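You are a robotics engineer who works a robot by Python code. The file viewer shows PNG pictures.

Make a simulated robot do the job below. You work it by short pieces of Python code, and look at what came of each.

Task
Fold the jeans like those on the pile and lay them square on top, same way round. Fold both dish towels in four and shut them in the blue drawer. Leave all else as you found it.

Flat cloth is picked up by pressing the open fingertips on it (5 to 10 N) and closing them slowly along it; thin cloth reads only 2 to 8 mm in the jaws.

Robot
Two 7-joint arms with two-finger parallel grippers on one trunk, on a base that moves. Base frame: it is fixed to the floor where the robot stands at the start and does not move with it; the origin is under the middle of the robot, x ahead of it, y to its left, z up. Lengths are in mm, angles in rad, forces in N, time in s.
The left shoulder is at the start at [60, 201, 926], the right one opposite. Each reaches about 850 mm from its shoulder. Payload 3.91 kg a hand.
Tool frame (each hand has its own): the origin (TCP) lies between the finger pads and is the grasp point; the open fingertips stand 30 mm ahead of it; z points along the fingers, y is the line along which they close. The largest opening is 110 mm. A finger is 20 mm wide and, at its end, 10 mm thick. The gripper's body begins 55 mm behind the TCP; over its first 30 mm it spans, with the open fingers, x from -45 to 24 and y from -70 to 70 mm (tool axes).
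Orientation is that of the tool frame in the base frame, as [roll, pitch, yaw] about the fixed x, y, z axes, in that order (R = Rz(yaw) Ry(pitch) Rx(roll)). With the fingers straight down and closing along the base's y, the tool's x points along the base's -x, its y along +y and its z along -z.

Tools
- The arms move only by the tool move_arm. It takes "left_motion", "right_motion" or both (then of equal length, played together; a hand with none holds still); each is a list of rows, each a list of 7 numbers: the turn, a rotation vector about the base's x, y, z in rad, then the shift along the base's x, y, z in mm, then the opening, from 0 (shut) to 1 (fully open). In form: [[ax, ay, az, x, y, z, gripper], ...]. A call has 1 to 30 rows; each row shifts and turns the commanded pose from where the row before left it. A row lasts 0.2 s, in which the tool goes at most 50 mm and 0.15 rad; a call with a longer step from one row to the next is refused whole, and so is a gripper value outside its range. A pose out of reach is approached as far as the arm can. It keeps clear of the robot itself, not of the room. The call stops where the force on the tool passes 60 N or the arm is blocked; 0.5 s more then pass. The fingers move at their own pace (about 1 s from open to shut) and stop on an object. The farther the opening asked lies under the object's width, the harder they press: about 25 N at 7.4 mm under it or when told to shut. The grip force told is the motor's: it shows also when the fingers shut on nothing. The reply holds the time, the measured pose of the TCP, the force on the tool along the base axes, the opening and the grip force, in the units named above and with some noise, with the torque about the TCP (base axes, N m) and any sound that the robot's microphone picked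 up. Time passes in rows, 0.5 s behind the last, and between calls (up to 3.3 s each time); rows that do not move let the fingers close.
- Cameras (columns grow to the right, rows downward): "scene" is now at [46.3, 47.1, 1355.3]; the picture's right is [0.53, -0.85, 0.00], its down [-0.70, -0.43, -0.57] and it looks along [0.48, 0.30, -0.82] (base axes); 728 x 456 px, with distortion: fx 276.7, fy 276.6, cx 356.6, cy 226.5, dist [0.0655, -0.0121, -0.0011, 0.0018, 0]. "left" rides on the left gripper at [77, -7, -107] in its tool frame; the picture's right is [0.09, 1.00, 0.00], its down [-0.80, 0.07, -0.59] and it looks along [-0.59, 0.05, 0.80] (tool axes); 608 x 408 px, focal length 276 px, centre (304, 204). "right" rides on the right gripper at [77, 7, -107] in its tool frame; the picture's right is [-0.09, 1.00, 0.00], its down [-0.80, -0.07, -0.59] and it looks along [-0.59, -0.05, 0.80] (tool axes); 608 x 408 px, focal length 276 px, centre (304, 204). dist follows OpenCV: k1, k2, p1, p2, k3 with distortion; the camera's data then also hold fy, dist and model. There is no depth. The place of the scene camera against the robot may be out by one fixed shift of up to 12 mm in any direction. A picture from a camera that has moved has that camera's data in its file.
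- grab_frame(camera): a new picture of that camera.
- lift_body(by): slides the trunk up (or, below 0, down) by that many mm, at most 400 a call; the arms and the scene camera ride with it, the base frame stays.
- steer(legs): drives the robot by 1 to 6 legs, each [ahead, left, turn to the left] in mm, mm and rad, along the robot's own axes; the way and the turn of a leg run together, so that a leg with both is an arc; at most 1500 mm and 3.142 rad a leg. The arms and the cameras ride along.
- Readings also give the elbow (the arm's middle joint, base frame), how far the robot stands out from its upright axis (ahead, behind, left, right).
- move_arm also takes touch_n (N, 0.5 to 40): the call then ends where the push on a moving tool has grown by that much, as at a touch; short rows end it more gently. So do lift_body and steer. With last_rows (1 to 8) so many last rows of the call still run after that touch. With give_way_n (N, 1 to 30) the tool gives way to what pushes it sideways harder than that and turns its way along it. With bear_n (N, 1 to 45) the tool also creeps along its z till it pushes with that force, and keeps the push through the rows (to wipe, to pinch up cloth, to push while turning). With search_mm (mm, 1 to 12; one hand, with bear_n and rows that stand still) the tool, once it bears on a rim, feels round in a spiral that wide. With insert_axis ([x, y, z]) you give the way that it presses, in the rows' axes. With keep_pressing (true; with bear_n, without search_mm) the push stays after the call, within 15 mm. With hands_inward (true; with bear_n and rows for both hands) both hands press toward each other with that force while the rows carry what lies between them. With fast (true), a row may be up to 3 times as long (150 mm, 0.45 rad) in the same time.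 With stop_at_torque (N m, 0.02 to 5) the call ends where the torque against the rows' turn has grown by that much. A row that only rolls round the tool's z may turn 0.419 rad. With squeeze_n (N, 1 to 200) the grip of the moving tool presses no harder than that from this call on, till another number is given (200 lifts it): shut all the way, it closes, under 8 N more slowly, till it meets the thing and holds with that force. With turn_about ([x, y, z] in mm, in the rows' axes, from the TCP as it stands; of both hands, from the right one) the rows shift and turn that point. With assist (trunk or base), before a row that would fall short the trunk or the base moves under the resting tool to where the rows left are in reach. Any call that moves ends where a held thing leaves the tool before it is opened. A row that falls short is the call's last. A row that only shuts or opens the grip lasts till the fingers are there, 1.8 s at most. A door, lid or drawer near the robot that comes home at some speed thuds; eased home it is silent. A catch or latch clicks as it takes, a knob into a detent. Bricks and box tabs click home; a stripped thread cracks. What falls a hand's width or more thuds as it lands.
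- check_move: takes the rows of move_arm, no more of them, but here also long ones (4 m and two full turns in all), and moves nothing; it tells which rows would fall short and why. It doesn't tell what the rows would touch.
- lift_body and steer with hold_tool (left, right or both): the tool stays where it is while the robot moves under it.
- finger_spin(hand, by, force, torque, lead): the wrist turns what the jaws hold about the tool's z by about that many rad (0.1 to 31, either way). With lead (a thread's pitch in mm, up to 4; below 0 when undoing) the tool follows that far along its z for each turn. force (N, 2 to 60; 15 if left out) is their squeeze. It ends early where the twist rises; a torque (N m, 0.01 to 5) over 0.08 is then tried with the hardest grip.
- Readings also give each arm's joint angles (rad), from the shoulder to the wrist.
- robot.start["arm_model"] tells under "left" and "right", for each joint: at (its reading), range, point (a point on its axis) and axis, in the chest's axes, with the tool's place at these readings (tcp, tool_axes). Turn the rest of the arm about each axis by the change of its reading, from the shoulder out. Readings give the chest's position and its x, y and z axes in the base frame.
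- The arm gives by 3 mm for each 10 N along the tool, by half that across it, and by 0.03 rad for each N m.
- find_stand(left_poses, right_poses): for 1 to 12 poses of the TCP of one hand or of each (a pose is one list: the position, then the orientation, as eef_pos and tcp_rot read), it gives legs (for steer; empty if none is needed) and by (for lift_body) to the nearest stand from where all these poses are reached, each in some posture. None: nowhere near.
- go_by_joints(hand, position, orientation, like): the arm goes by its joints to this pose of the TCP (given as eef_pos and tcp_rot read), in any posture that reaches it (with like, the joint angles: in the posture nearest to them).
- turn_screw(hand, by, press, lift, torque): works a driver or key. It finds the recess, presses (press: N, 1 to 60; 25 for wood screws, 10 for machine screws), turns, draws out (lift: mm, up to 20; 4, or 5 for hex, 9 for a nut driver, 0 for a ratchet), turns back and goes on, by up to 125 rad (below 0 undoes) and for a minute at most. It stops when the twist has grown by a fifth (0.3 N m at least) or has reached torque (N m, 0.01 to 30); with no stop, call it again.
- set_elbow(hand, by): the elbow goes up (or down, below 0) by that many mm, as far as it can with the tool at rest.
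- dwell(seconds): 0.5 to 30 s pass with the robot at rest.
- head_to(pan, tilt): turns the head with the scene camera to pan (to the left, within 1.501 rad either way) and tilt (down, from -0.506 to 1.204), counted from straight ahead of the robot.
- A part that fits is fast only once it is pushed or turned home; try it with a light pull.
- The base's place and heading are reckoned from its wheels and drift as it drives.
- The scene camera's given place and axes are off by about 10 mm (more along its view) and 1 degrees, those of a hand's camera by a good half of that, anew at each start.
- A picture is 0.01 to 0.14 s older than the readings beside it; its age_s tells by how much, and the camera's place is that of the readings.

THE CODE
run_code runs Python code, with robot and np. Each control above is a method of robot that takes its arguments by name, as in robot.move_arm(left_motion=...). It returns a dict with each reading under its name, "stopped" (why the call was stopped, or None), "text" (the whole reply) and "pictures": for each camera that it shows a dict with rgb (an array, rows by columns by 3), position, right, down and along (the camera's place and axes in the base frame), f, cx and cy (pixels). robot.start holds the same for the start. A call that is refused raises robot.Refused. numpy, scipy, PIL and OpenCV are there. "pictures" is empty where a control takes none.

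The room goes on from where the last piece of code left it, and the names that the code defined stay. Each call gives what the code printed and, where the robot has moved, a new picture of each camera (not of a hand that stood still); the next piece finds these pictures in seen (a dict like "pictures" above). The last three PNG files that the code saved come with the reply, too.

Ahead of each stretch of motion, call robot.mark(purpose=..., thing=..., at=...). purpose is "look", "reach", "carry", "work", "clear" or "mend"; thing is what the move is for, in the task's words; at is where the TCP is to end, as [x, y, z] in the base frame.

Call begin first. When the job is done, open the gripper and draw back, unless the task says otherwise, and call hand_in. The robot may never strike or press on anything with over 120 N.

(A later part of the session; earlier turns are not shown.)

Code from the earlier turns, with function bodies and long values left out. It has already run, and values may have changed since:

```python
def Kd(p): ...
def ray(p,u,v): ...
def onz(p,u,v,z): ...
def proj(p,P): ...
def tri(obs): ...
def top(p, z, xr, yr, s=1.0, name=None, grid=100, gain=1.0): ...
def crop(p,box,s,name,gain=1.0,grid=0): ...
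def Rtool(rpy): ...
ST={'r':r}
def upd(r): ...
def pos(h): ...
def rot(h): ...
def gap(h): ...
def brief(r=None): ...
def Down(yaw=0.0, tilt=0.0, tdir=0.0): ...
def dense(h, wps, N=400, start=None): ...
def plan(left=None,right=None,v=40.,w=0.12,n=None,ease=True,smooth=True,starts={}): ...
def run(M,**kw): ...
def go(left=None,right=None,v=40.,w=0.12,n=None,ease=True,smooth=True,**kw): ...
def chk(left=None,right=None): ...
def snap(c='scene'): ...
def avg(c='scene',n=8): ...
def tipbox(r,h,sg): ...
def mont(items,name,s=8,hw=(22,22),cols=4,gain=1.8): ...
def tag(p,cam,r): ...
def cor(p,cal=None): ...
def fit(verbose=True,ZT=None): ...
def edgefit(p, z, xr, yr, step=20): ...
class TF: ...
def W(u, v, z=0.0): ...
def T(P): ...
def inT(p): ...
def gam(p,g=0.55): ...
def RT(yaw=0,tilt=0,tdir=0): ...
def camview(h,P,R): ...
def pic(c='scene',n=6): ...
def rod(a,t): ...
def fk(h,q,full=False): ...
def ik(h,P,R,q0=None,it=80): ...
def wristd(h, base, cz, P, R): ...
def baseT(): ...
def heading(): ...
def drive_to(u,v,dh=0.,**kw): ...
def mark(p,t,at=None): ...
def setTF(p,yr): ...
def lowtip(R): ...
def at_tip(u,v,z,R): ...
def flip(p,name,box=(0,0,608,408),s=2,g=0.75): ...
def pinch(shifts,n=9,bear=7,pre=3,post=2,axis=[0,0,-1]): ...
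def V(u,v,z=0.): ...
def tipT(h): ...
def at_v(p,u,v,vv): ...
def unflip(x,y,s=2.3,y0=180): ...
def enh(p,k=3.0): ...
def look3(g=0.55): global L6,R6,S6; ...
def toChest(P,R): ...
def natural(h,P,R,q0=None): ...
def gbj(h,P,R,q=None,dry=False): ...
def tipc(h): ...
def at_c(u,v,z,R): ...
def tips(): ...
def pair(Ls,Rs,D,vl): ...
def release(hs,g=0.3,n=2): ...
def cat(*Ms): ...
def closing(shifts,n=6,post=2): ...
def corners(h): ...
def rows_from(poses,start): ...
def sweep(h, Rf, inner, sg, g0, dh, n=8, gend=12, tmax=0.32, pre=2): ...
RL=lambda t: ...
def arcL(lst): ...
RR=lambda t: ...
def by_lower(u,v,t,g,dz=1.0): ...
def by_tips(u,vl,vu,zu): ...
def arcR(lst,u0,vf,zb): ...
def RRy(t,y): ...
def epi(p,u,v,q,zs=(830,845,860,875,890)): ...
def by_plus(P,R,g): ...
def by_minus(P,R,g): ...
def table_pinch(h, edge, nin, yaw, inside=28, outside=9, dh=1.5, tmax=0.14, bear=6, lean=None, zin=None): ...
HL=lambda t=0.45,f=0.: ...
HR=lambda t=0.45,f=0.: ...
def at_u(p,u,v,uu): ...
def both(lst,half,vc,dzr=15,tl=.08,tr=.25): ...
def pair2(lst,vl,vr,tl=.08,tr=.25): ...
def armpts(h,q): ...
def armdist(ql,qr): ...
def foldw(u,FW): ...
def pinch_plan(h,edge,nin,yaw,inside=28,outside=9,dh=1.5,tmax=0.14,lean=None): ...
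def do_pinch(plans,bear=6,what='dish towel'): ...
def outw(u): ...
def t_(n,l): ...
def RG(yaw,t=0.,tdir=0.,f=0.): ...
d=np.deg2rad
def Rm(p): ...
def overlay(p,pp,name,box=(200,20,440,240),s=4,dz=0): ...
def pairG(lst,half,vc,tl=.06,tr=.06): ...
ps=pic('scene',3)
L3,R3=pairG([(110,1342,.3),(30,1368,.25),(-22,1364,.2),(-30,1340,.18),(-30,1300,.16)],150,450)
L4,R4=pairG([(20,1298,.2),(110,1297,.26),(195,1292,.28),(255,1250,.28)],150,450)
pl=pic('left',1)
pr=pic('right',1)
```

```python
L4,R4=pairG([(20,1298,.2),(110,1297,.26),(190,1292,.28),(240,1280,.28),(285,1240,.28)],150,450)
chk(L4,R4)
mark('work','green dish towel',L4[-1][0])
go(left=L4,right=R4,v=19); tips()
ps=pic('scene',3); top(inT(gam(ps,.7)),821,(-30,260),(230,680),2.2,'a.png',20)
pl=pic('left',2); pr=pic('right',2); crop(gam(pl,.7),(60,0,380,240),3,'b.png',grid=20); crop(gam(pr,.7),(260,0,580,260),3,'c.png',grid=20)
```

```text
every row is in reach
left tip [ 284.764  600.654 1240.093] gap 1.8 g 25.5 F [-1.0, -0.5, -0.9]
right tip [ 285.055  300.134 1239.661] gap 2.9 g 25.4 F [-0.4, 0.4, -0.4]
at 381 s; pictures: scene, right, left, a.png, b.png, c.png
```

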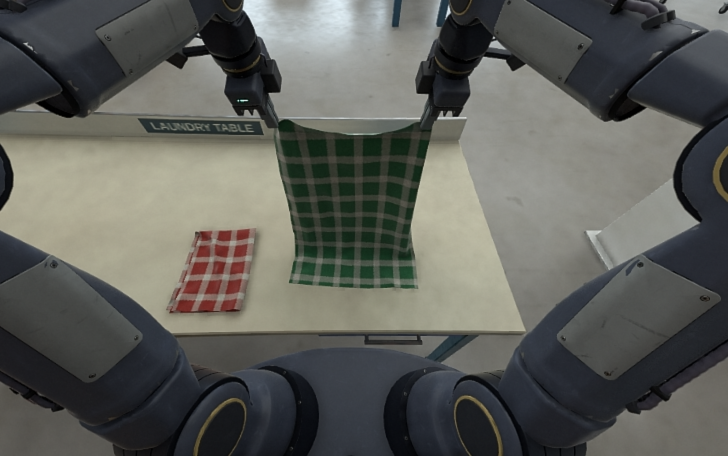

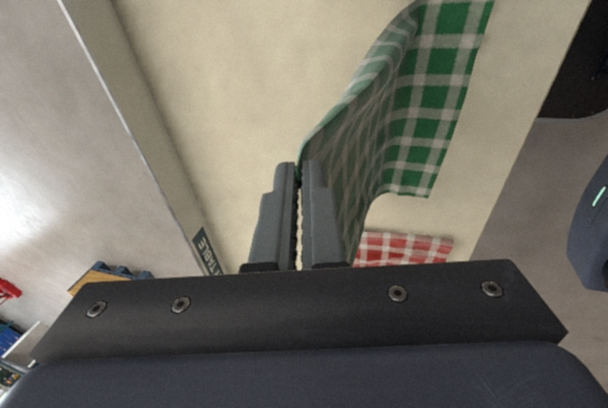

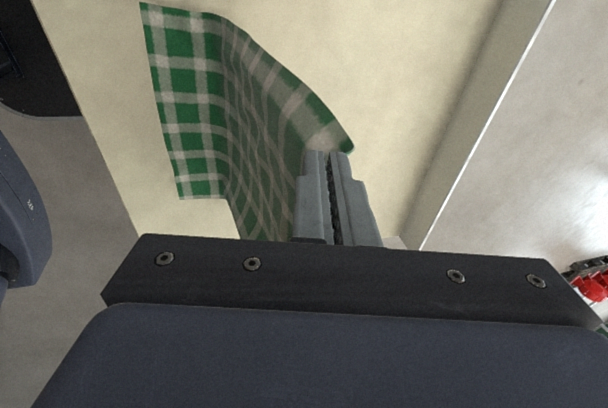

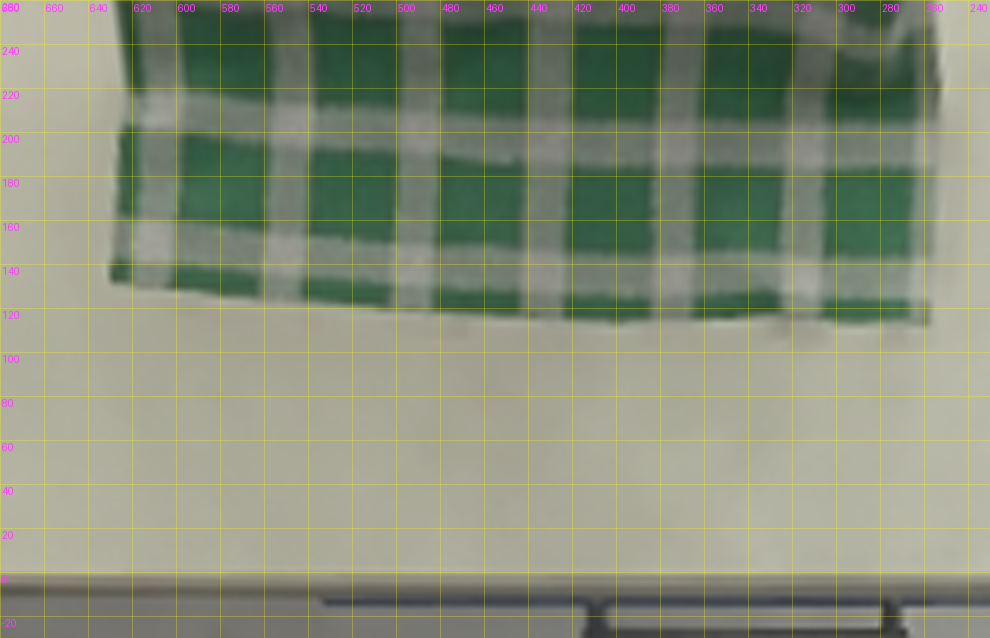

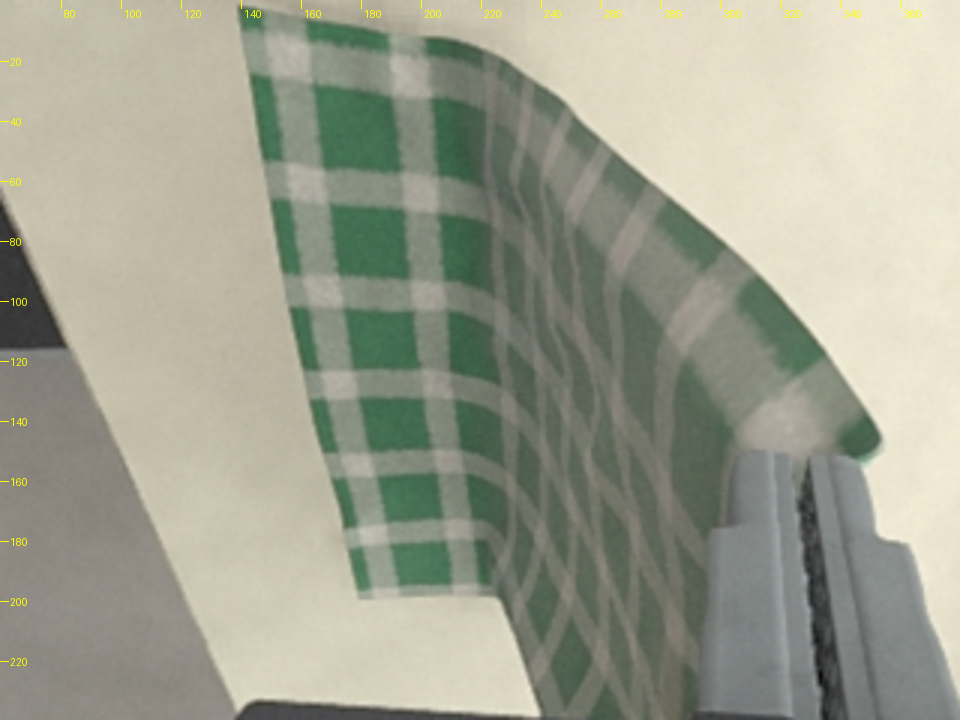

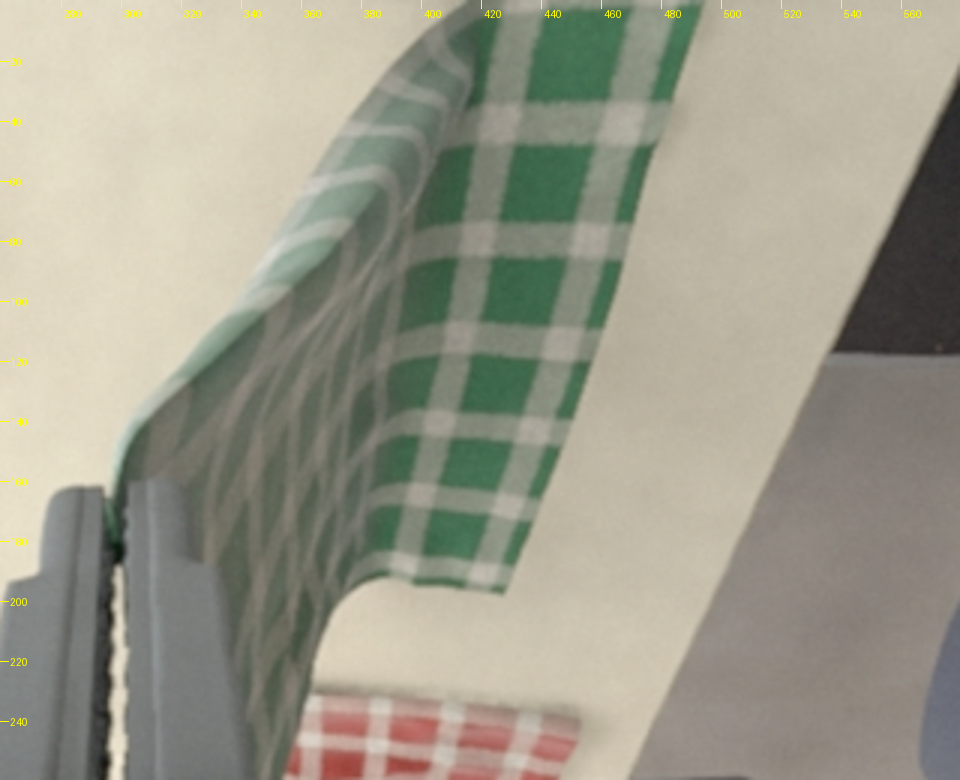

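```python
lst=[(356,1168,354,1174,.3),(446,1092,440,1098,.36)]
La_,Ra_=pair2(lst,605,305,.06,.06)
ret=[(405,1035,395,1037,.34),(325,976,314,977,.3),(245,912,232,912,.3),(186,866,171,866,.3)]
Lb_,Rb_=pair2(ret,608,308,.06,.06)
fin=[(151,838,133,838,.3)]
Lc_,Rc_=pair2(fin,609,309,.06,.06)
chk(La_+Lb_+Lc_,Ra_+Rb_+Rc_)
mark('work','green dish towel',La_[-1][0])
go(left=La_,right=Ra_,v=22); tips()
ps=pic('scene',3); top(inT(gam(ps,.7)),821,(80,460),(220,680),2.2,'a.png',20)
```

```text
every row is in reach
left tip [ 445.758  604.862 1091.663] gap 1.8 g 25.2 F [-0.5, -0.6, -1.0]
right tip [ 440.329  304.843 1097.395] gap 2.9 g 24.9 F [-0.3, 0.5, 0.1]
at 385 s; pictures: scene, right, left, a.png
```

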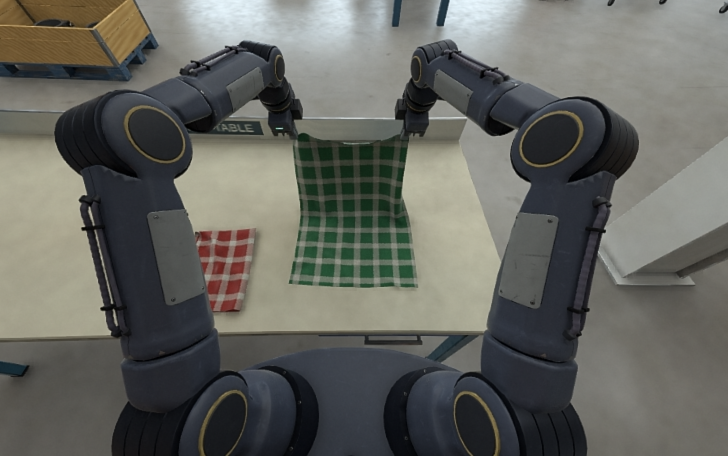

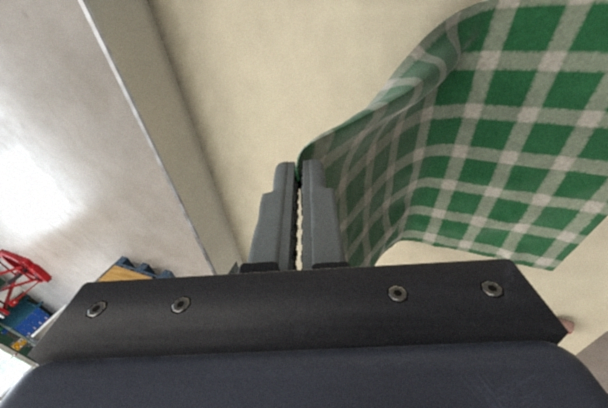

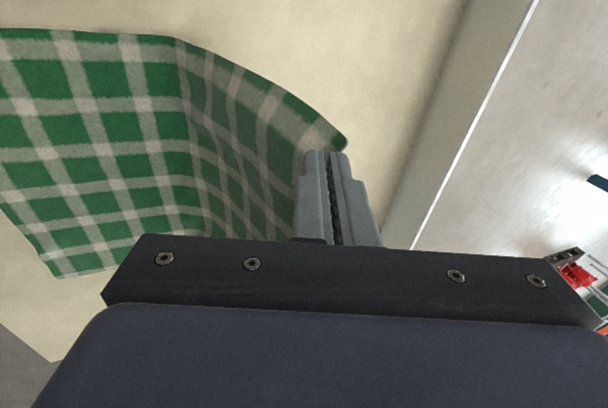

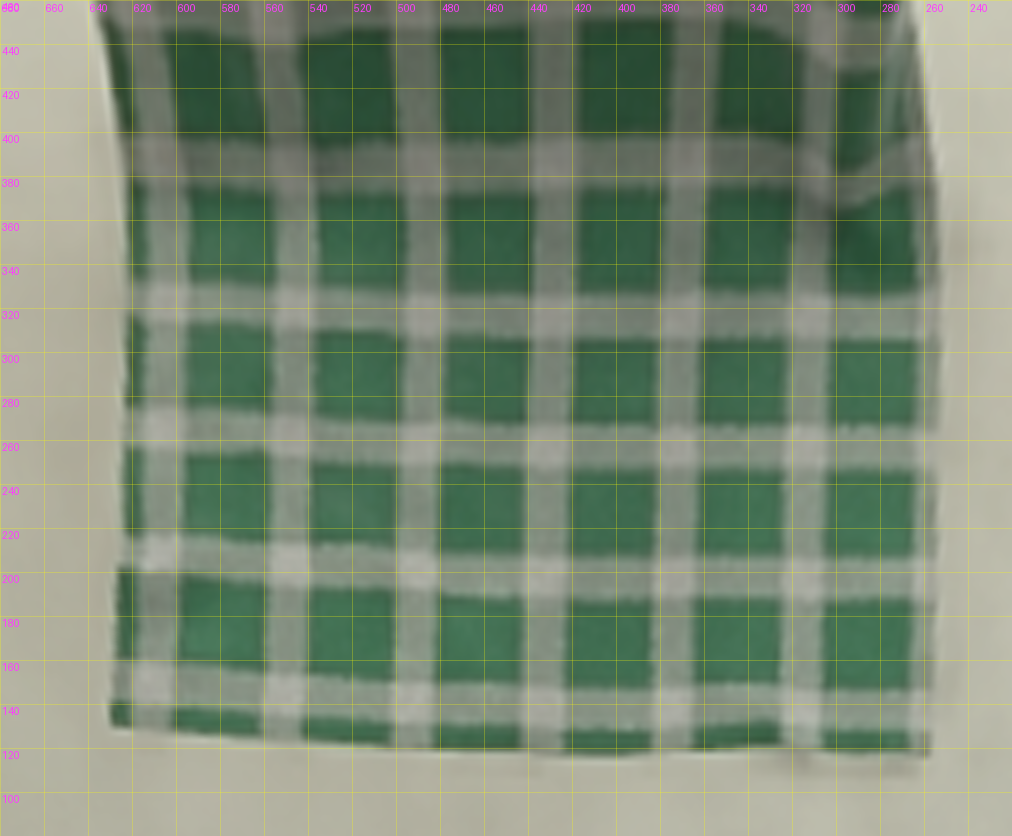

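```python
ret=[(402,1035,396,1037,.34),(322,976,315,977,.3),(243,912,234,912,.3),(186,866,174,866,.3)]
Lb_,Rb_=pair2(ret,607,307,.06,.06)
mark('work','green dish towel',Lb_[-1][0])
go(left=Lb_,right=Rb_,v=22); tips()
ps=pic('scene',3); top(inT(gam(ps,.7)),824,(80,460),(220,680),2.2,'a.png',20)
pl=pic('left',2); pr=pic('right',2); crop(gam(pl,.7),(150,20,608,280),2.2,'b.png',grid=20); crop(gam(pr,.7),(0,20,460,280),2.2,'c.png',grid=20)
```

```text
left tip [185.662 607.531 866.32 ] gap 1.8 g 24.7 F [-0.5, -0.5, -0.6]
right tip [173.086 307.633 866.802] gap 2.9 g 25.1 F [0.3, 0.1, 0.1]
at 389 s; pictures: scene, right, left, a.png, b.png, c.png
```

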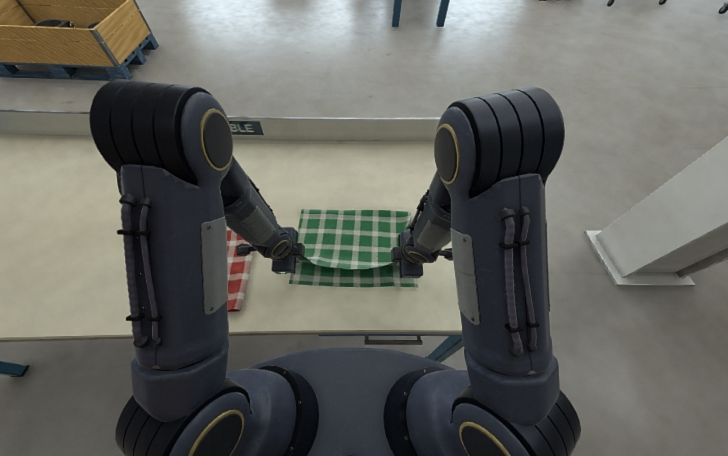

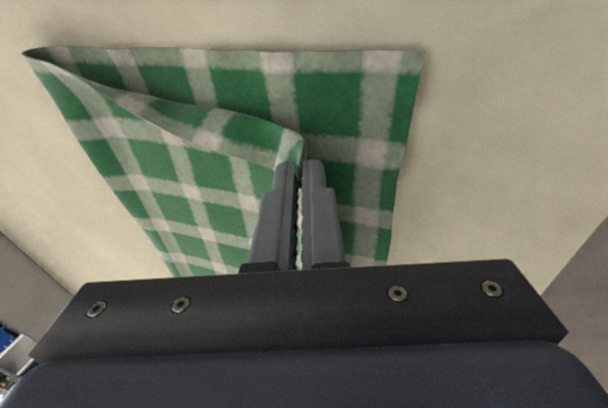

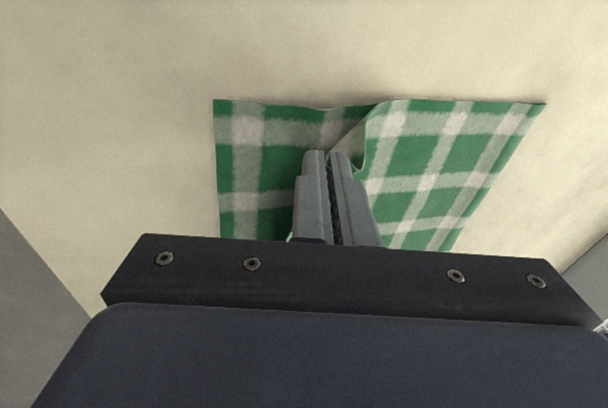

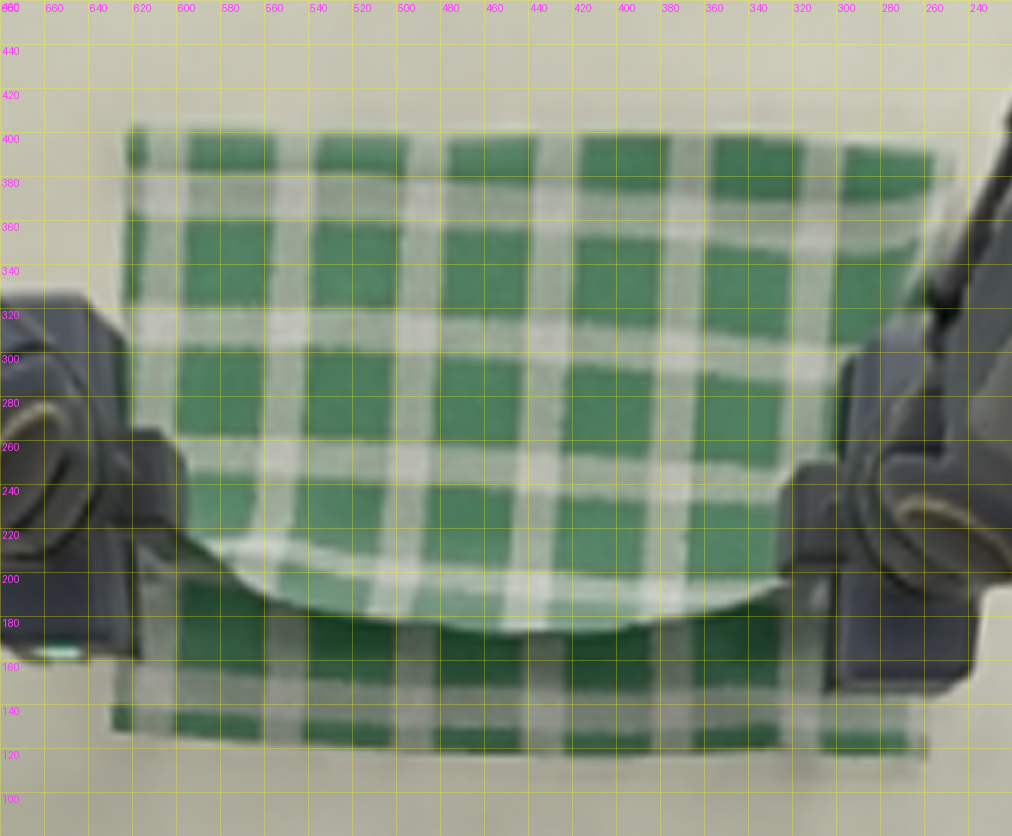

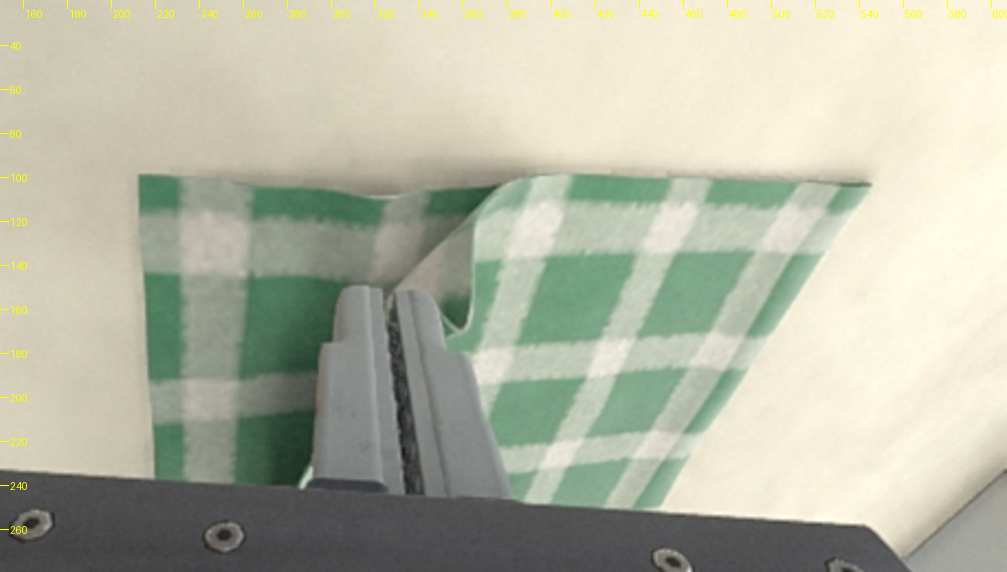

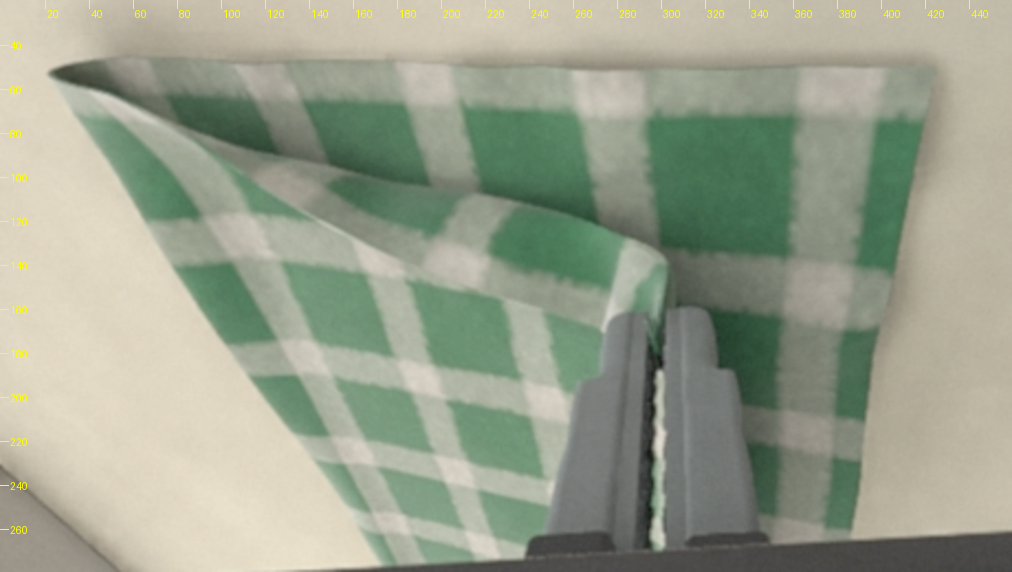

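```python
Lc_,Rc_=pair2([(150,837,136,837,.34)],609,308,.06,.06)
Ld_,Rd_=pair2([(147,839,133,839,.34),(128,853,114,853,.3),(112,915,100,915,.2)],610,304,.06,.06)
Ld_=[(P,R,.25) for P,R,g in Ld_]; Rd_=[(P,R,.25) for P,R,g in Rd_]
chk(Lc_+Ld_,Rc_+Rd_)
mark('work','green dish towel',Lc_[-1][0])
go(left=Lc_,right=Rc_,v=15); tips()
mark('clear','green dish towel',Ld_[-1][0])
M1=release(['left','right'],.25,3)
M2=plan(left=Ld_,right=Rd_,v=20)
run(cat(M1,M2)); tips()
ps=pic('scene',3); top(inT(gam(ps,.7)),824,(80,460),(220,680),2.2,'a.png',20)
pl=pic('left',2); pr=pic('right',2); crop(gam(pl,.7),(150,20,608,280),2.2,'b.png',grid=20); crop(gam(pr,.7),(0,20,460,280),2.2,'c.png',grid=20)
```

```text
every row is in reach
left tip [150.634 609.195 837.045] gap 1.8 g 25.2 F [-0.8, -0.3, -0.6]
right tip [136.134 308.061 837.271] gap 2.9 g 25.3 F [0.2, 0.0, 0.4]
left tip [111.518 609.502 914.875] gap 27.4 g 0.0 F [-0.9, -0.4, -0.9]
right tip [100.436 303.462 915.165] gap 27.4 g 0.0 F [-0.2, 0.3, 0.3]
at 398 s; pictures: scene, right, left, a.png, b.png, c.png
```

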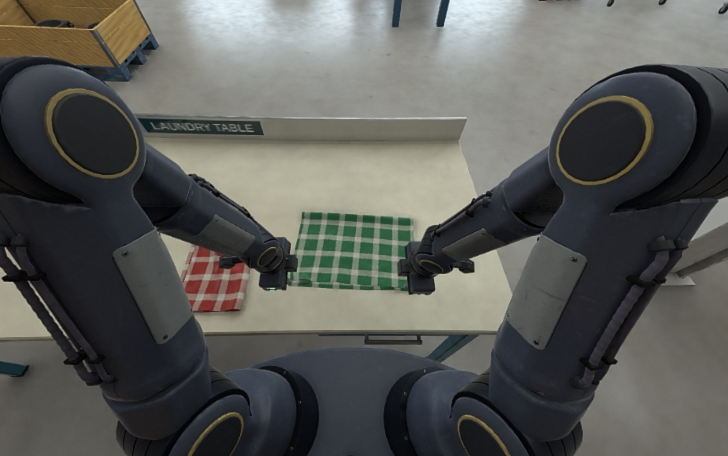

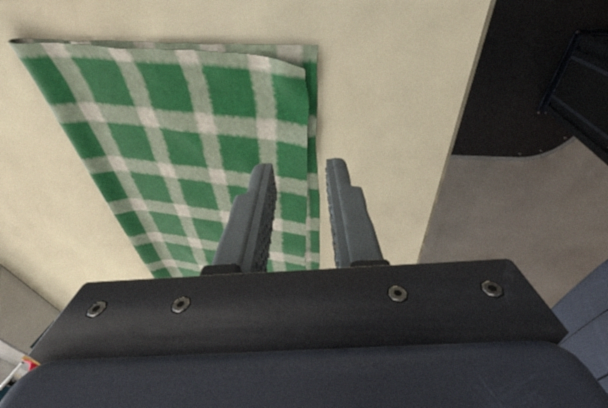

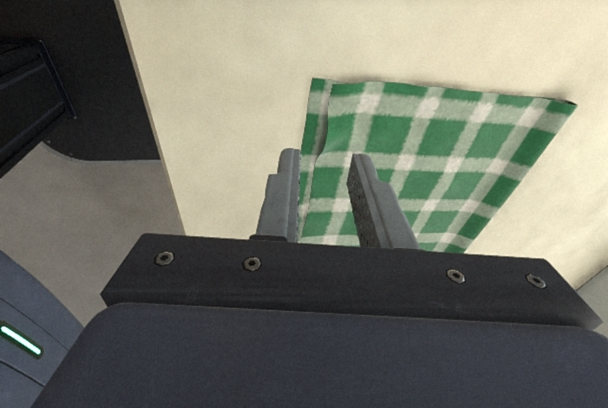

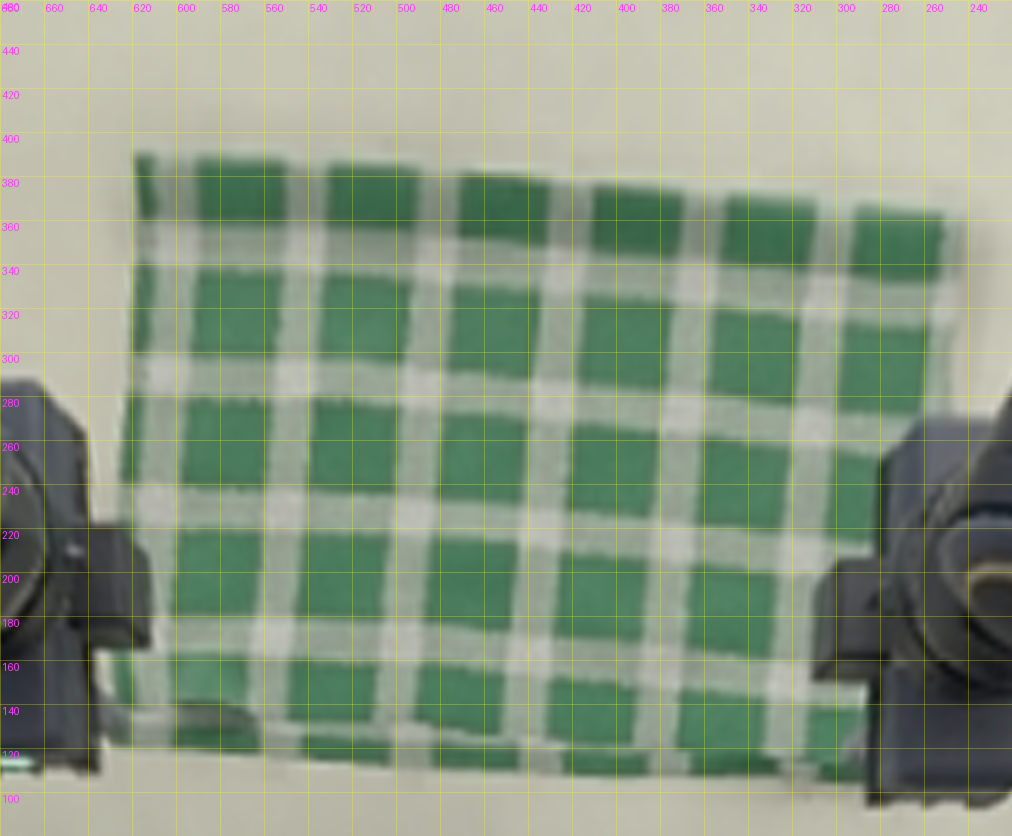

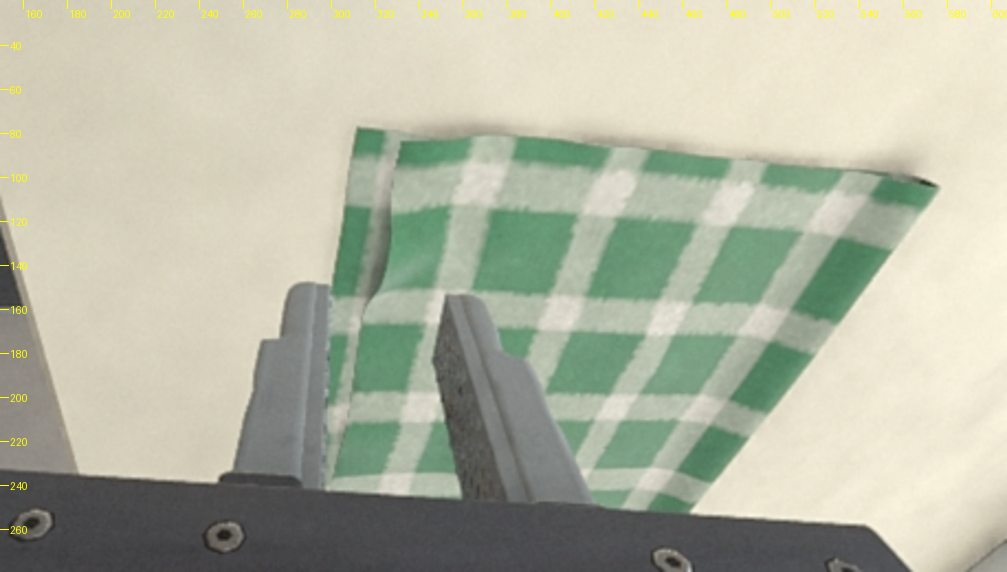

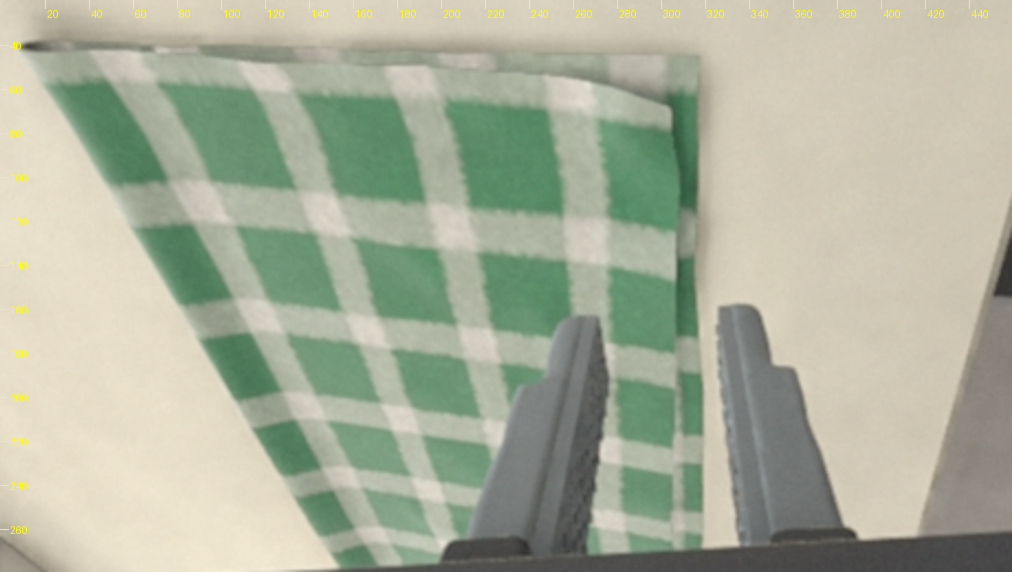

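```python
top(inT(gam(pl,.7)),823,(80,420),(440,680),3,'b.png',20); top(inT(gam(pr,.7)),823,(80,420),(220,460),3,'c.png',20)
mark('reach','green dish towel',W(135,680,945))
drive_to(-230,522); brief()
ps=pic('scene',3); setTF(ps,(200,900)); print(baseT()); tips()
top(inT(gam(ps,.7)),823,(80,460),(220,680),2.2,'a.png',20)
```

```text
t 399.3 stopped: None | base [218.9, 552.1, -0.047] chest z 1144.3
  left [582.2, 701.3, 944.3] [2.937, 0.058, 1.52] F [-1.1, -0.3, -0.6] gap 27.4 g 0.0 elb [449.0, 762.0, 1440.0]
  right [559.6, 392.3, 943.6] [-2.943, 0.056, -1.592] F [-0.3, 0.4, 0.3] gap 27.4 g 0.0 elb [432.0, 323.0, 1439.0]
TF -0.04567657169707055 [423.694  20.      0.   ] 35 0.3814632428980124
(array([-228.877,  522.194,    0.   ]), np.float64(-0.001323428302929447))
left tip [133.318 686.093 914.975] gap 27.4 g 0.0 F [-1.1, -0.3, -0.6]
right tip [124.641 379.908 914.236] gap 27.4 g 0.0 F [-0.3, 0.4, 0.3]
at 399 s; pictures: scene, right, left, b.png, c.png, a.png
```

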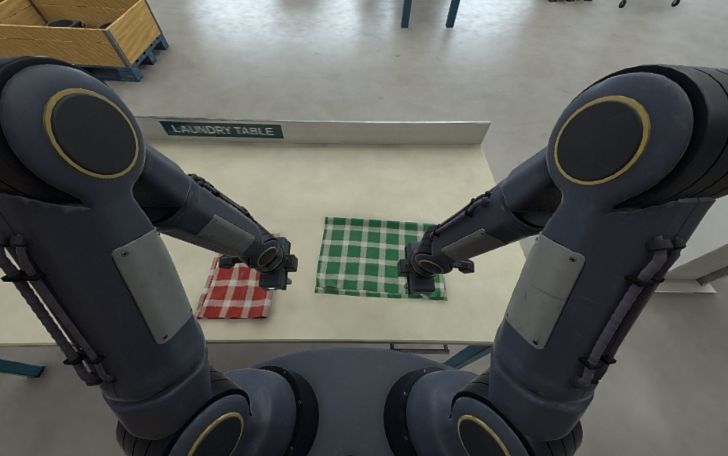

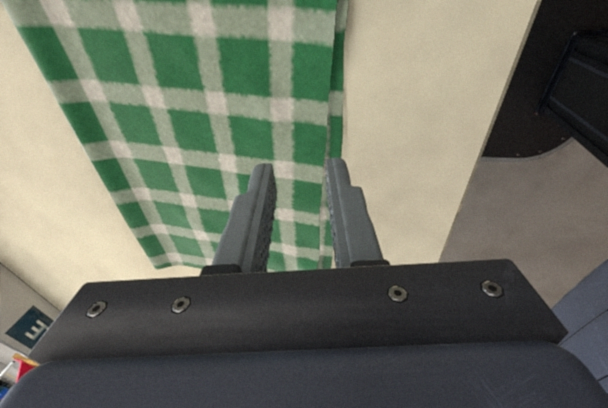

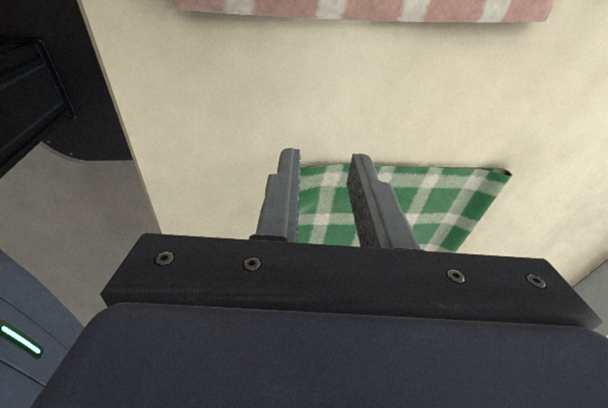

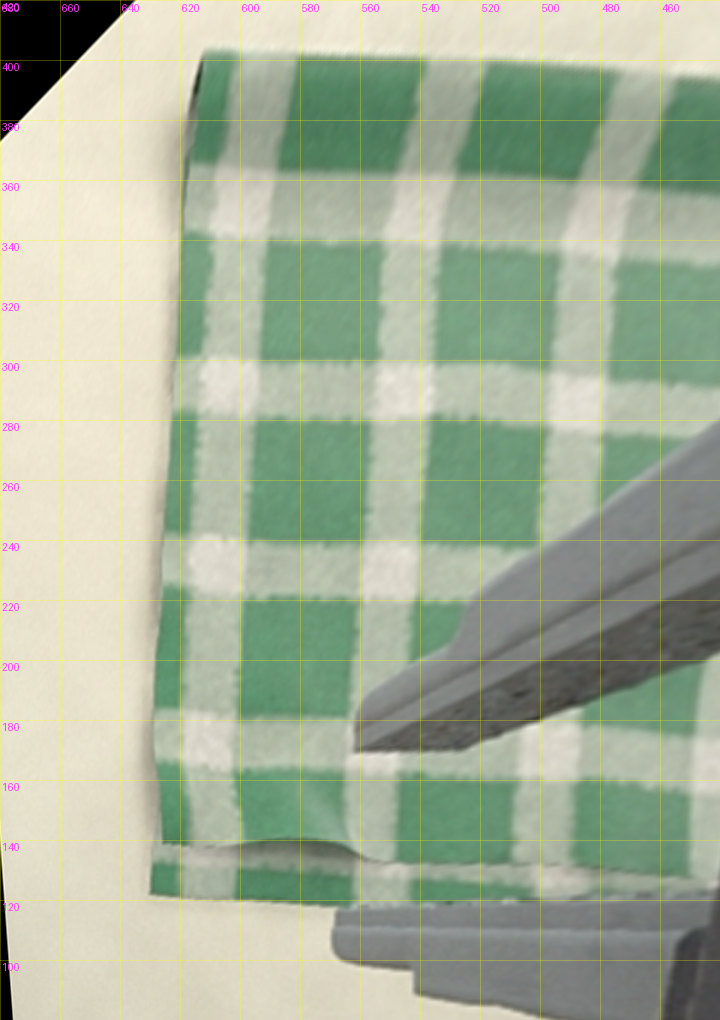

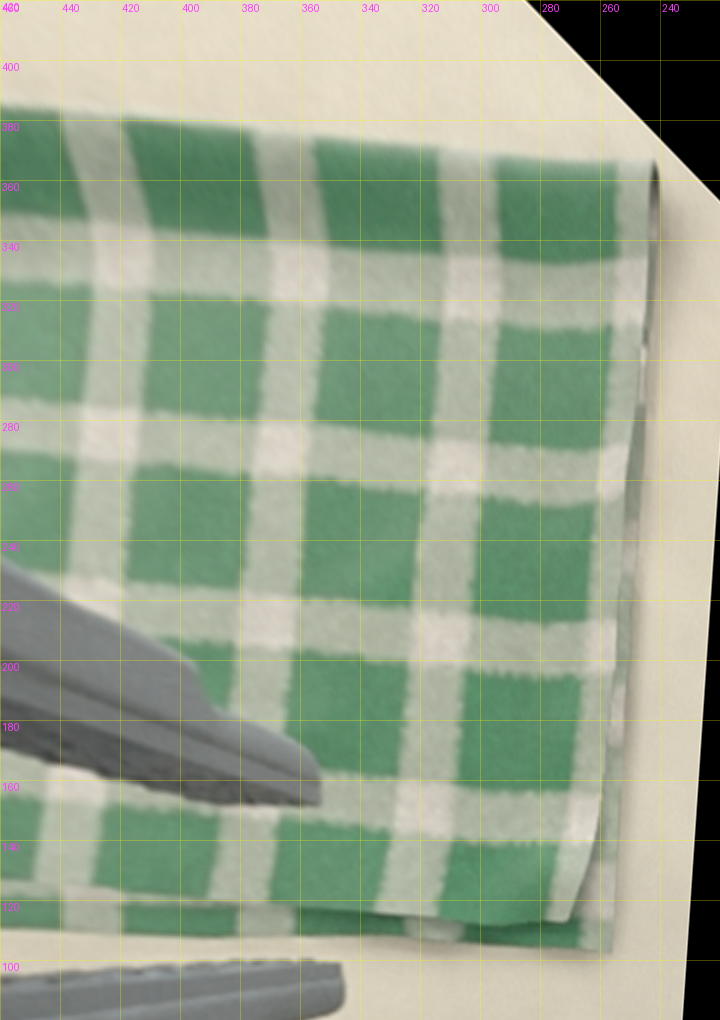

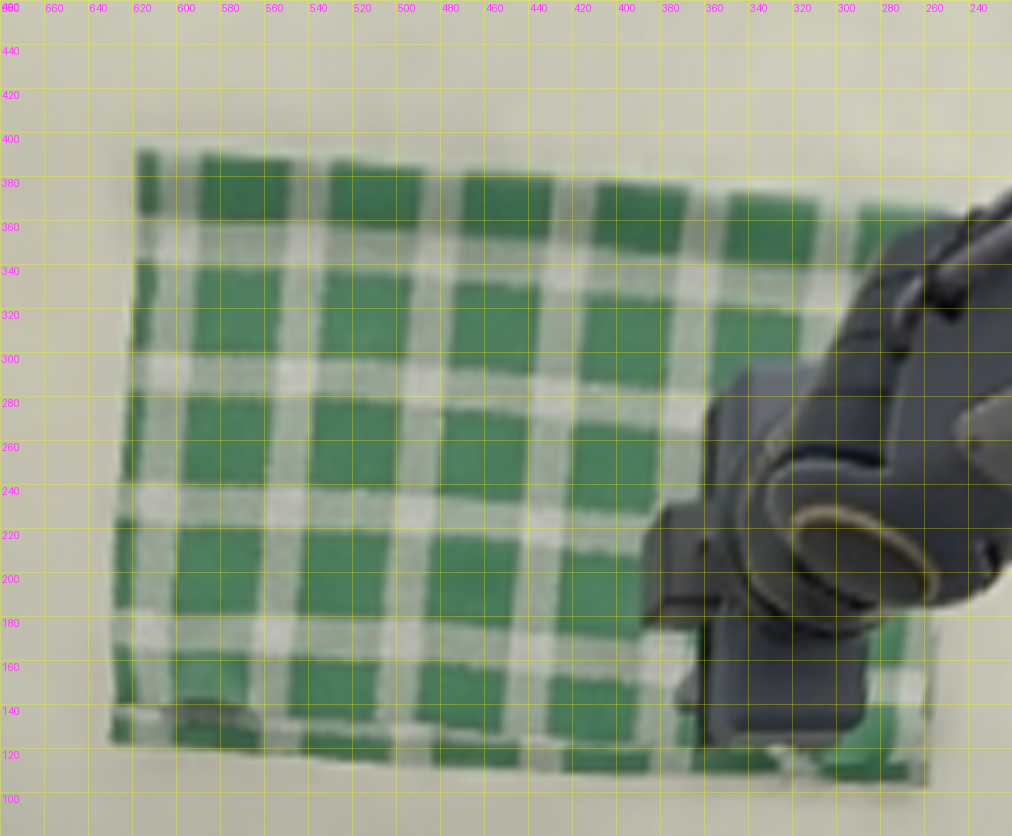

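```python
ni=(-.045,-1)
pn=pinch_plan('left',(156,628.5),ni,d(-2.6),inside=29,outside=9,dh=3.2)
pf=pinch_plan('right',(360,620),ni,d(-2.6),inside=29,outside=9,dh=3.2)
lm=RG(d(-45),0,0,.08); rm=RG(d(45),0,0,.1)
Lw=[(at_c(145,660,905,lm),lm,.3),(pn['P']+[0,0,40],pn['R'],pn['g'])]
Rw=[(at_c(290,470,915,rm),rm,.3),(pf['P']+[0,0,40],pf['R'],pf['g'])]
def foldg(u0,u1,v0,v1,FW):
    out=[]
    for s,z,t in FW:
        R=RG(d(-2.6),t,d(-92.6)); out.append((at_c(u0+(u1-u0)*s,v0+(v1-v0)*s,z,R),R,0))
    return out
FW=[(.06,862,.14),(.22,918,.1),(.42,945,.03),(.62,930,-.1),(.82,886,-.25),(.955,853,-.32),(1,834,-.36)]
FL=foldg(155,138,602,274,FW); FR=foldg(359,342,594,266,FW)
chk(Lw+[(pn['P'],pn['R'],pn['g'])]+FL,Rw+[(pf['P'],pf['R'],pf['g'])]+FR)
```

```text
every row is in reach
at 399 s; pictures: scene
```

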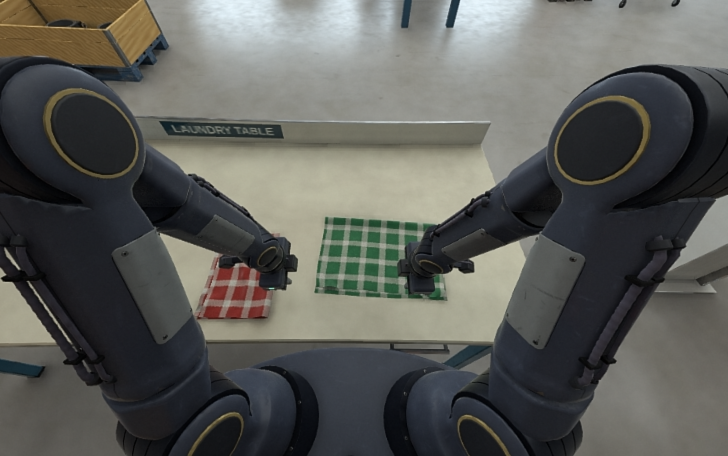

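```python
mark('reach','green dish towel',Rw[-1][0])
go(left=Lw,right=Rw,v=38,w=.13); tips()
pl=pic('left',3); pr=pic('right',3)
overlay(pl,pn,'a.png',s=3); overlay(pr,pf,'b.png',s=3)
```

```text
left tip [155.3   618.453 861.873] gap 37.4 g 0.0 F [-0.9, -0.4, -0.5]
right tip [359.392 609.903 861.371] gap 37.3 g 0.0 F [-0.1, -0.1, -0.1]
at 403 s; pictures: scene, right, left, a.png, b.png
```

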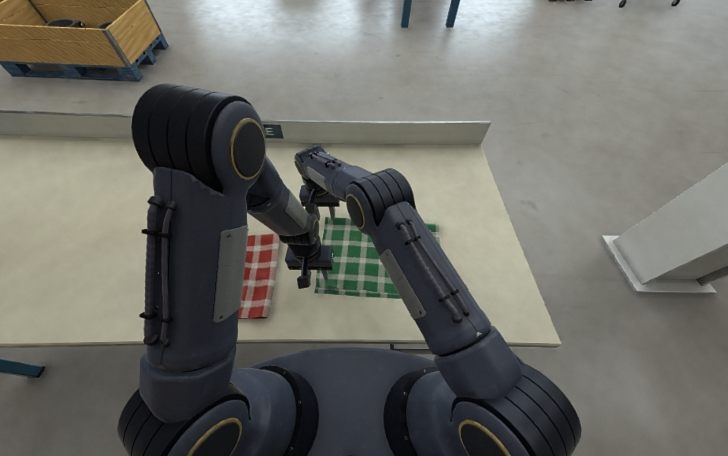

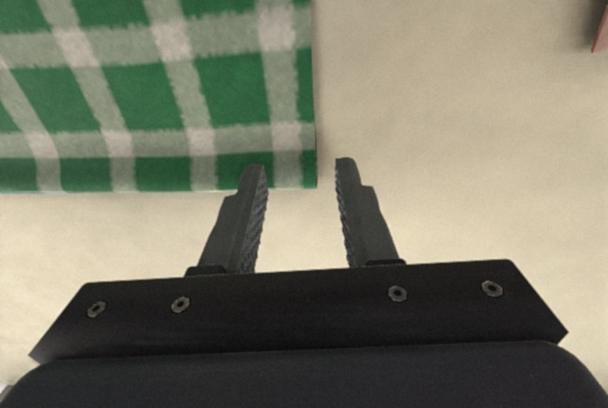

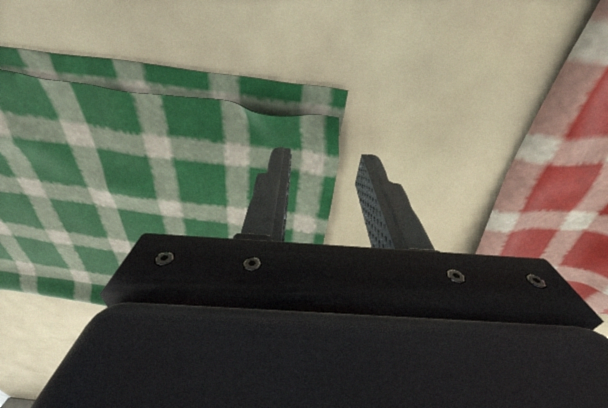

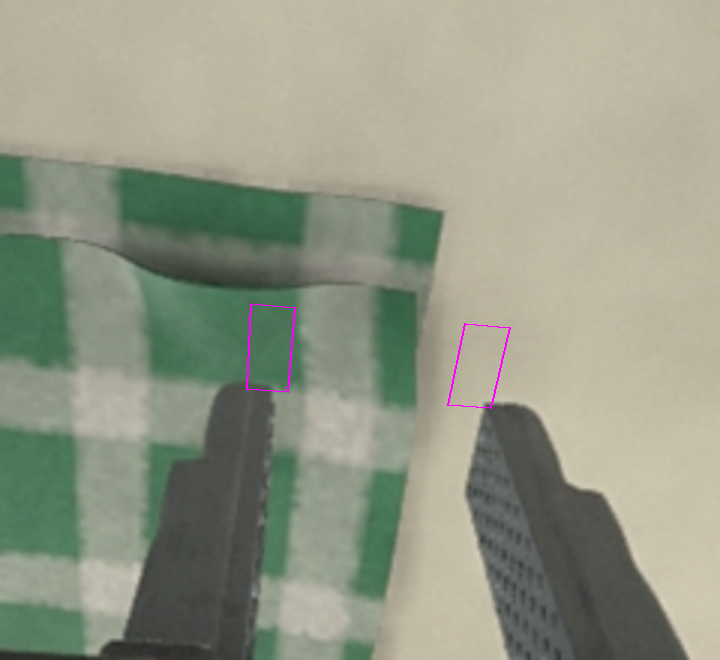

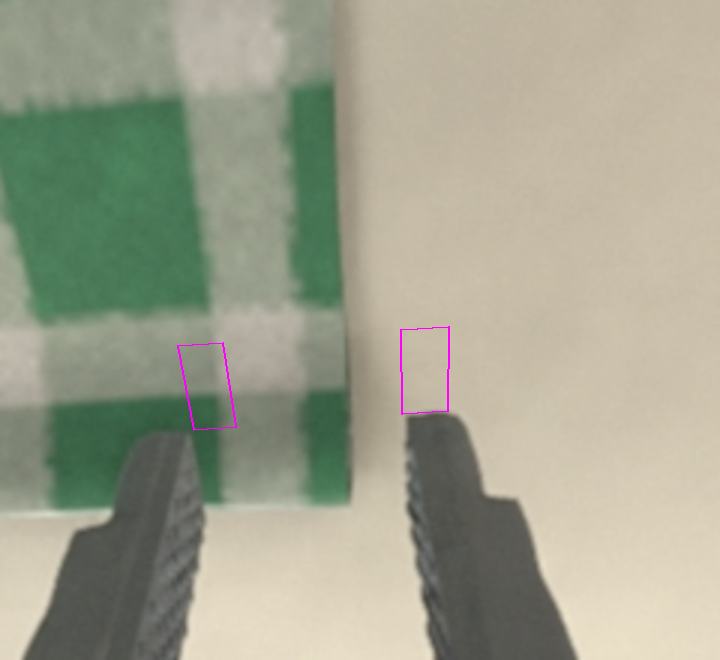

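```python
pf=pinch_plan('right',(359,618),ni,d(-2.6),inside=29,outside=9,dh=3.2)
do_pinch({'left':pn,'right':pf},bear=6,what='green dish towel')
FL=foldg(155,138,602,274,FW); FR=foldg(358,341,592,266,FW)
pl=pic('left',3); pr=pic('right',3)
crop(gam(pl,.7),(200,40,440,240),3,'a.png'); crop(gam(pr,.7),(200,40,440,240),3,'b.png')
```

```text
left tip [156.362 602.163 823.271] gap 5.8 g 16.9 F [0.9, 1.3, 7.2]
right tip [357.548 592.927 822.984] gap 8.3 g 7.8 F [-1.8, 1.9, 6.0]
at 406 s; pictures: scene, right, left, a.png, b.png
```

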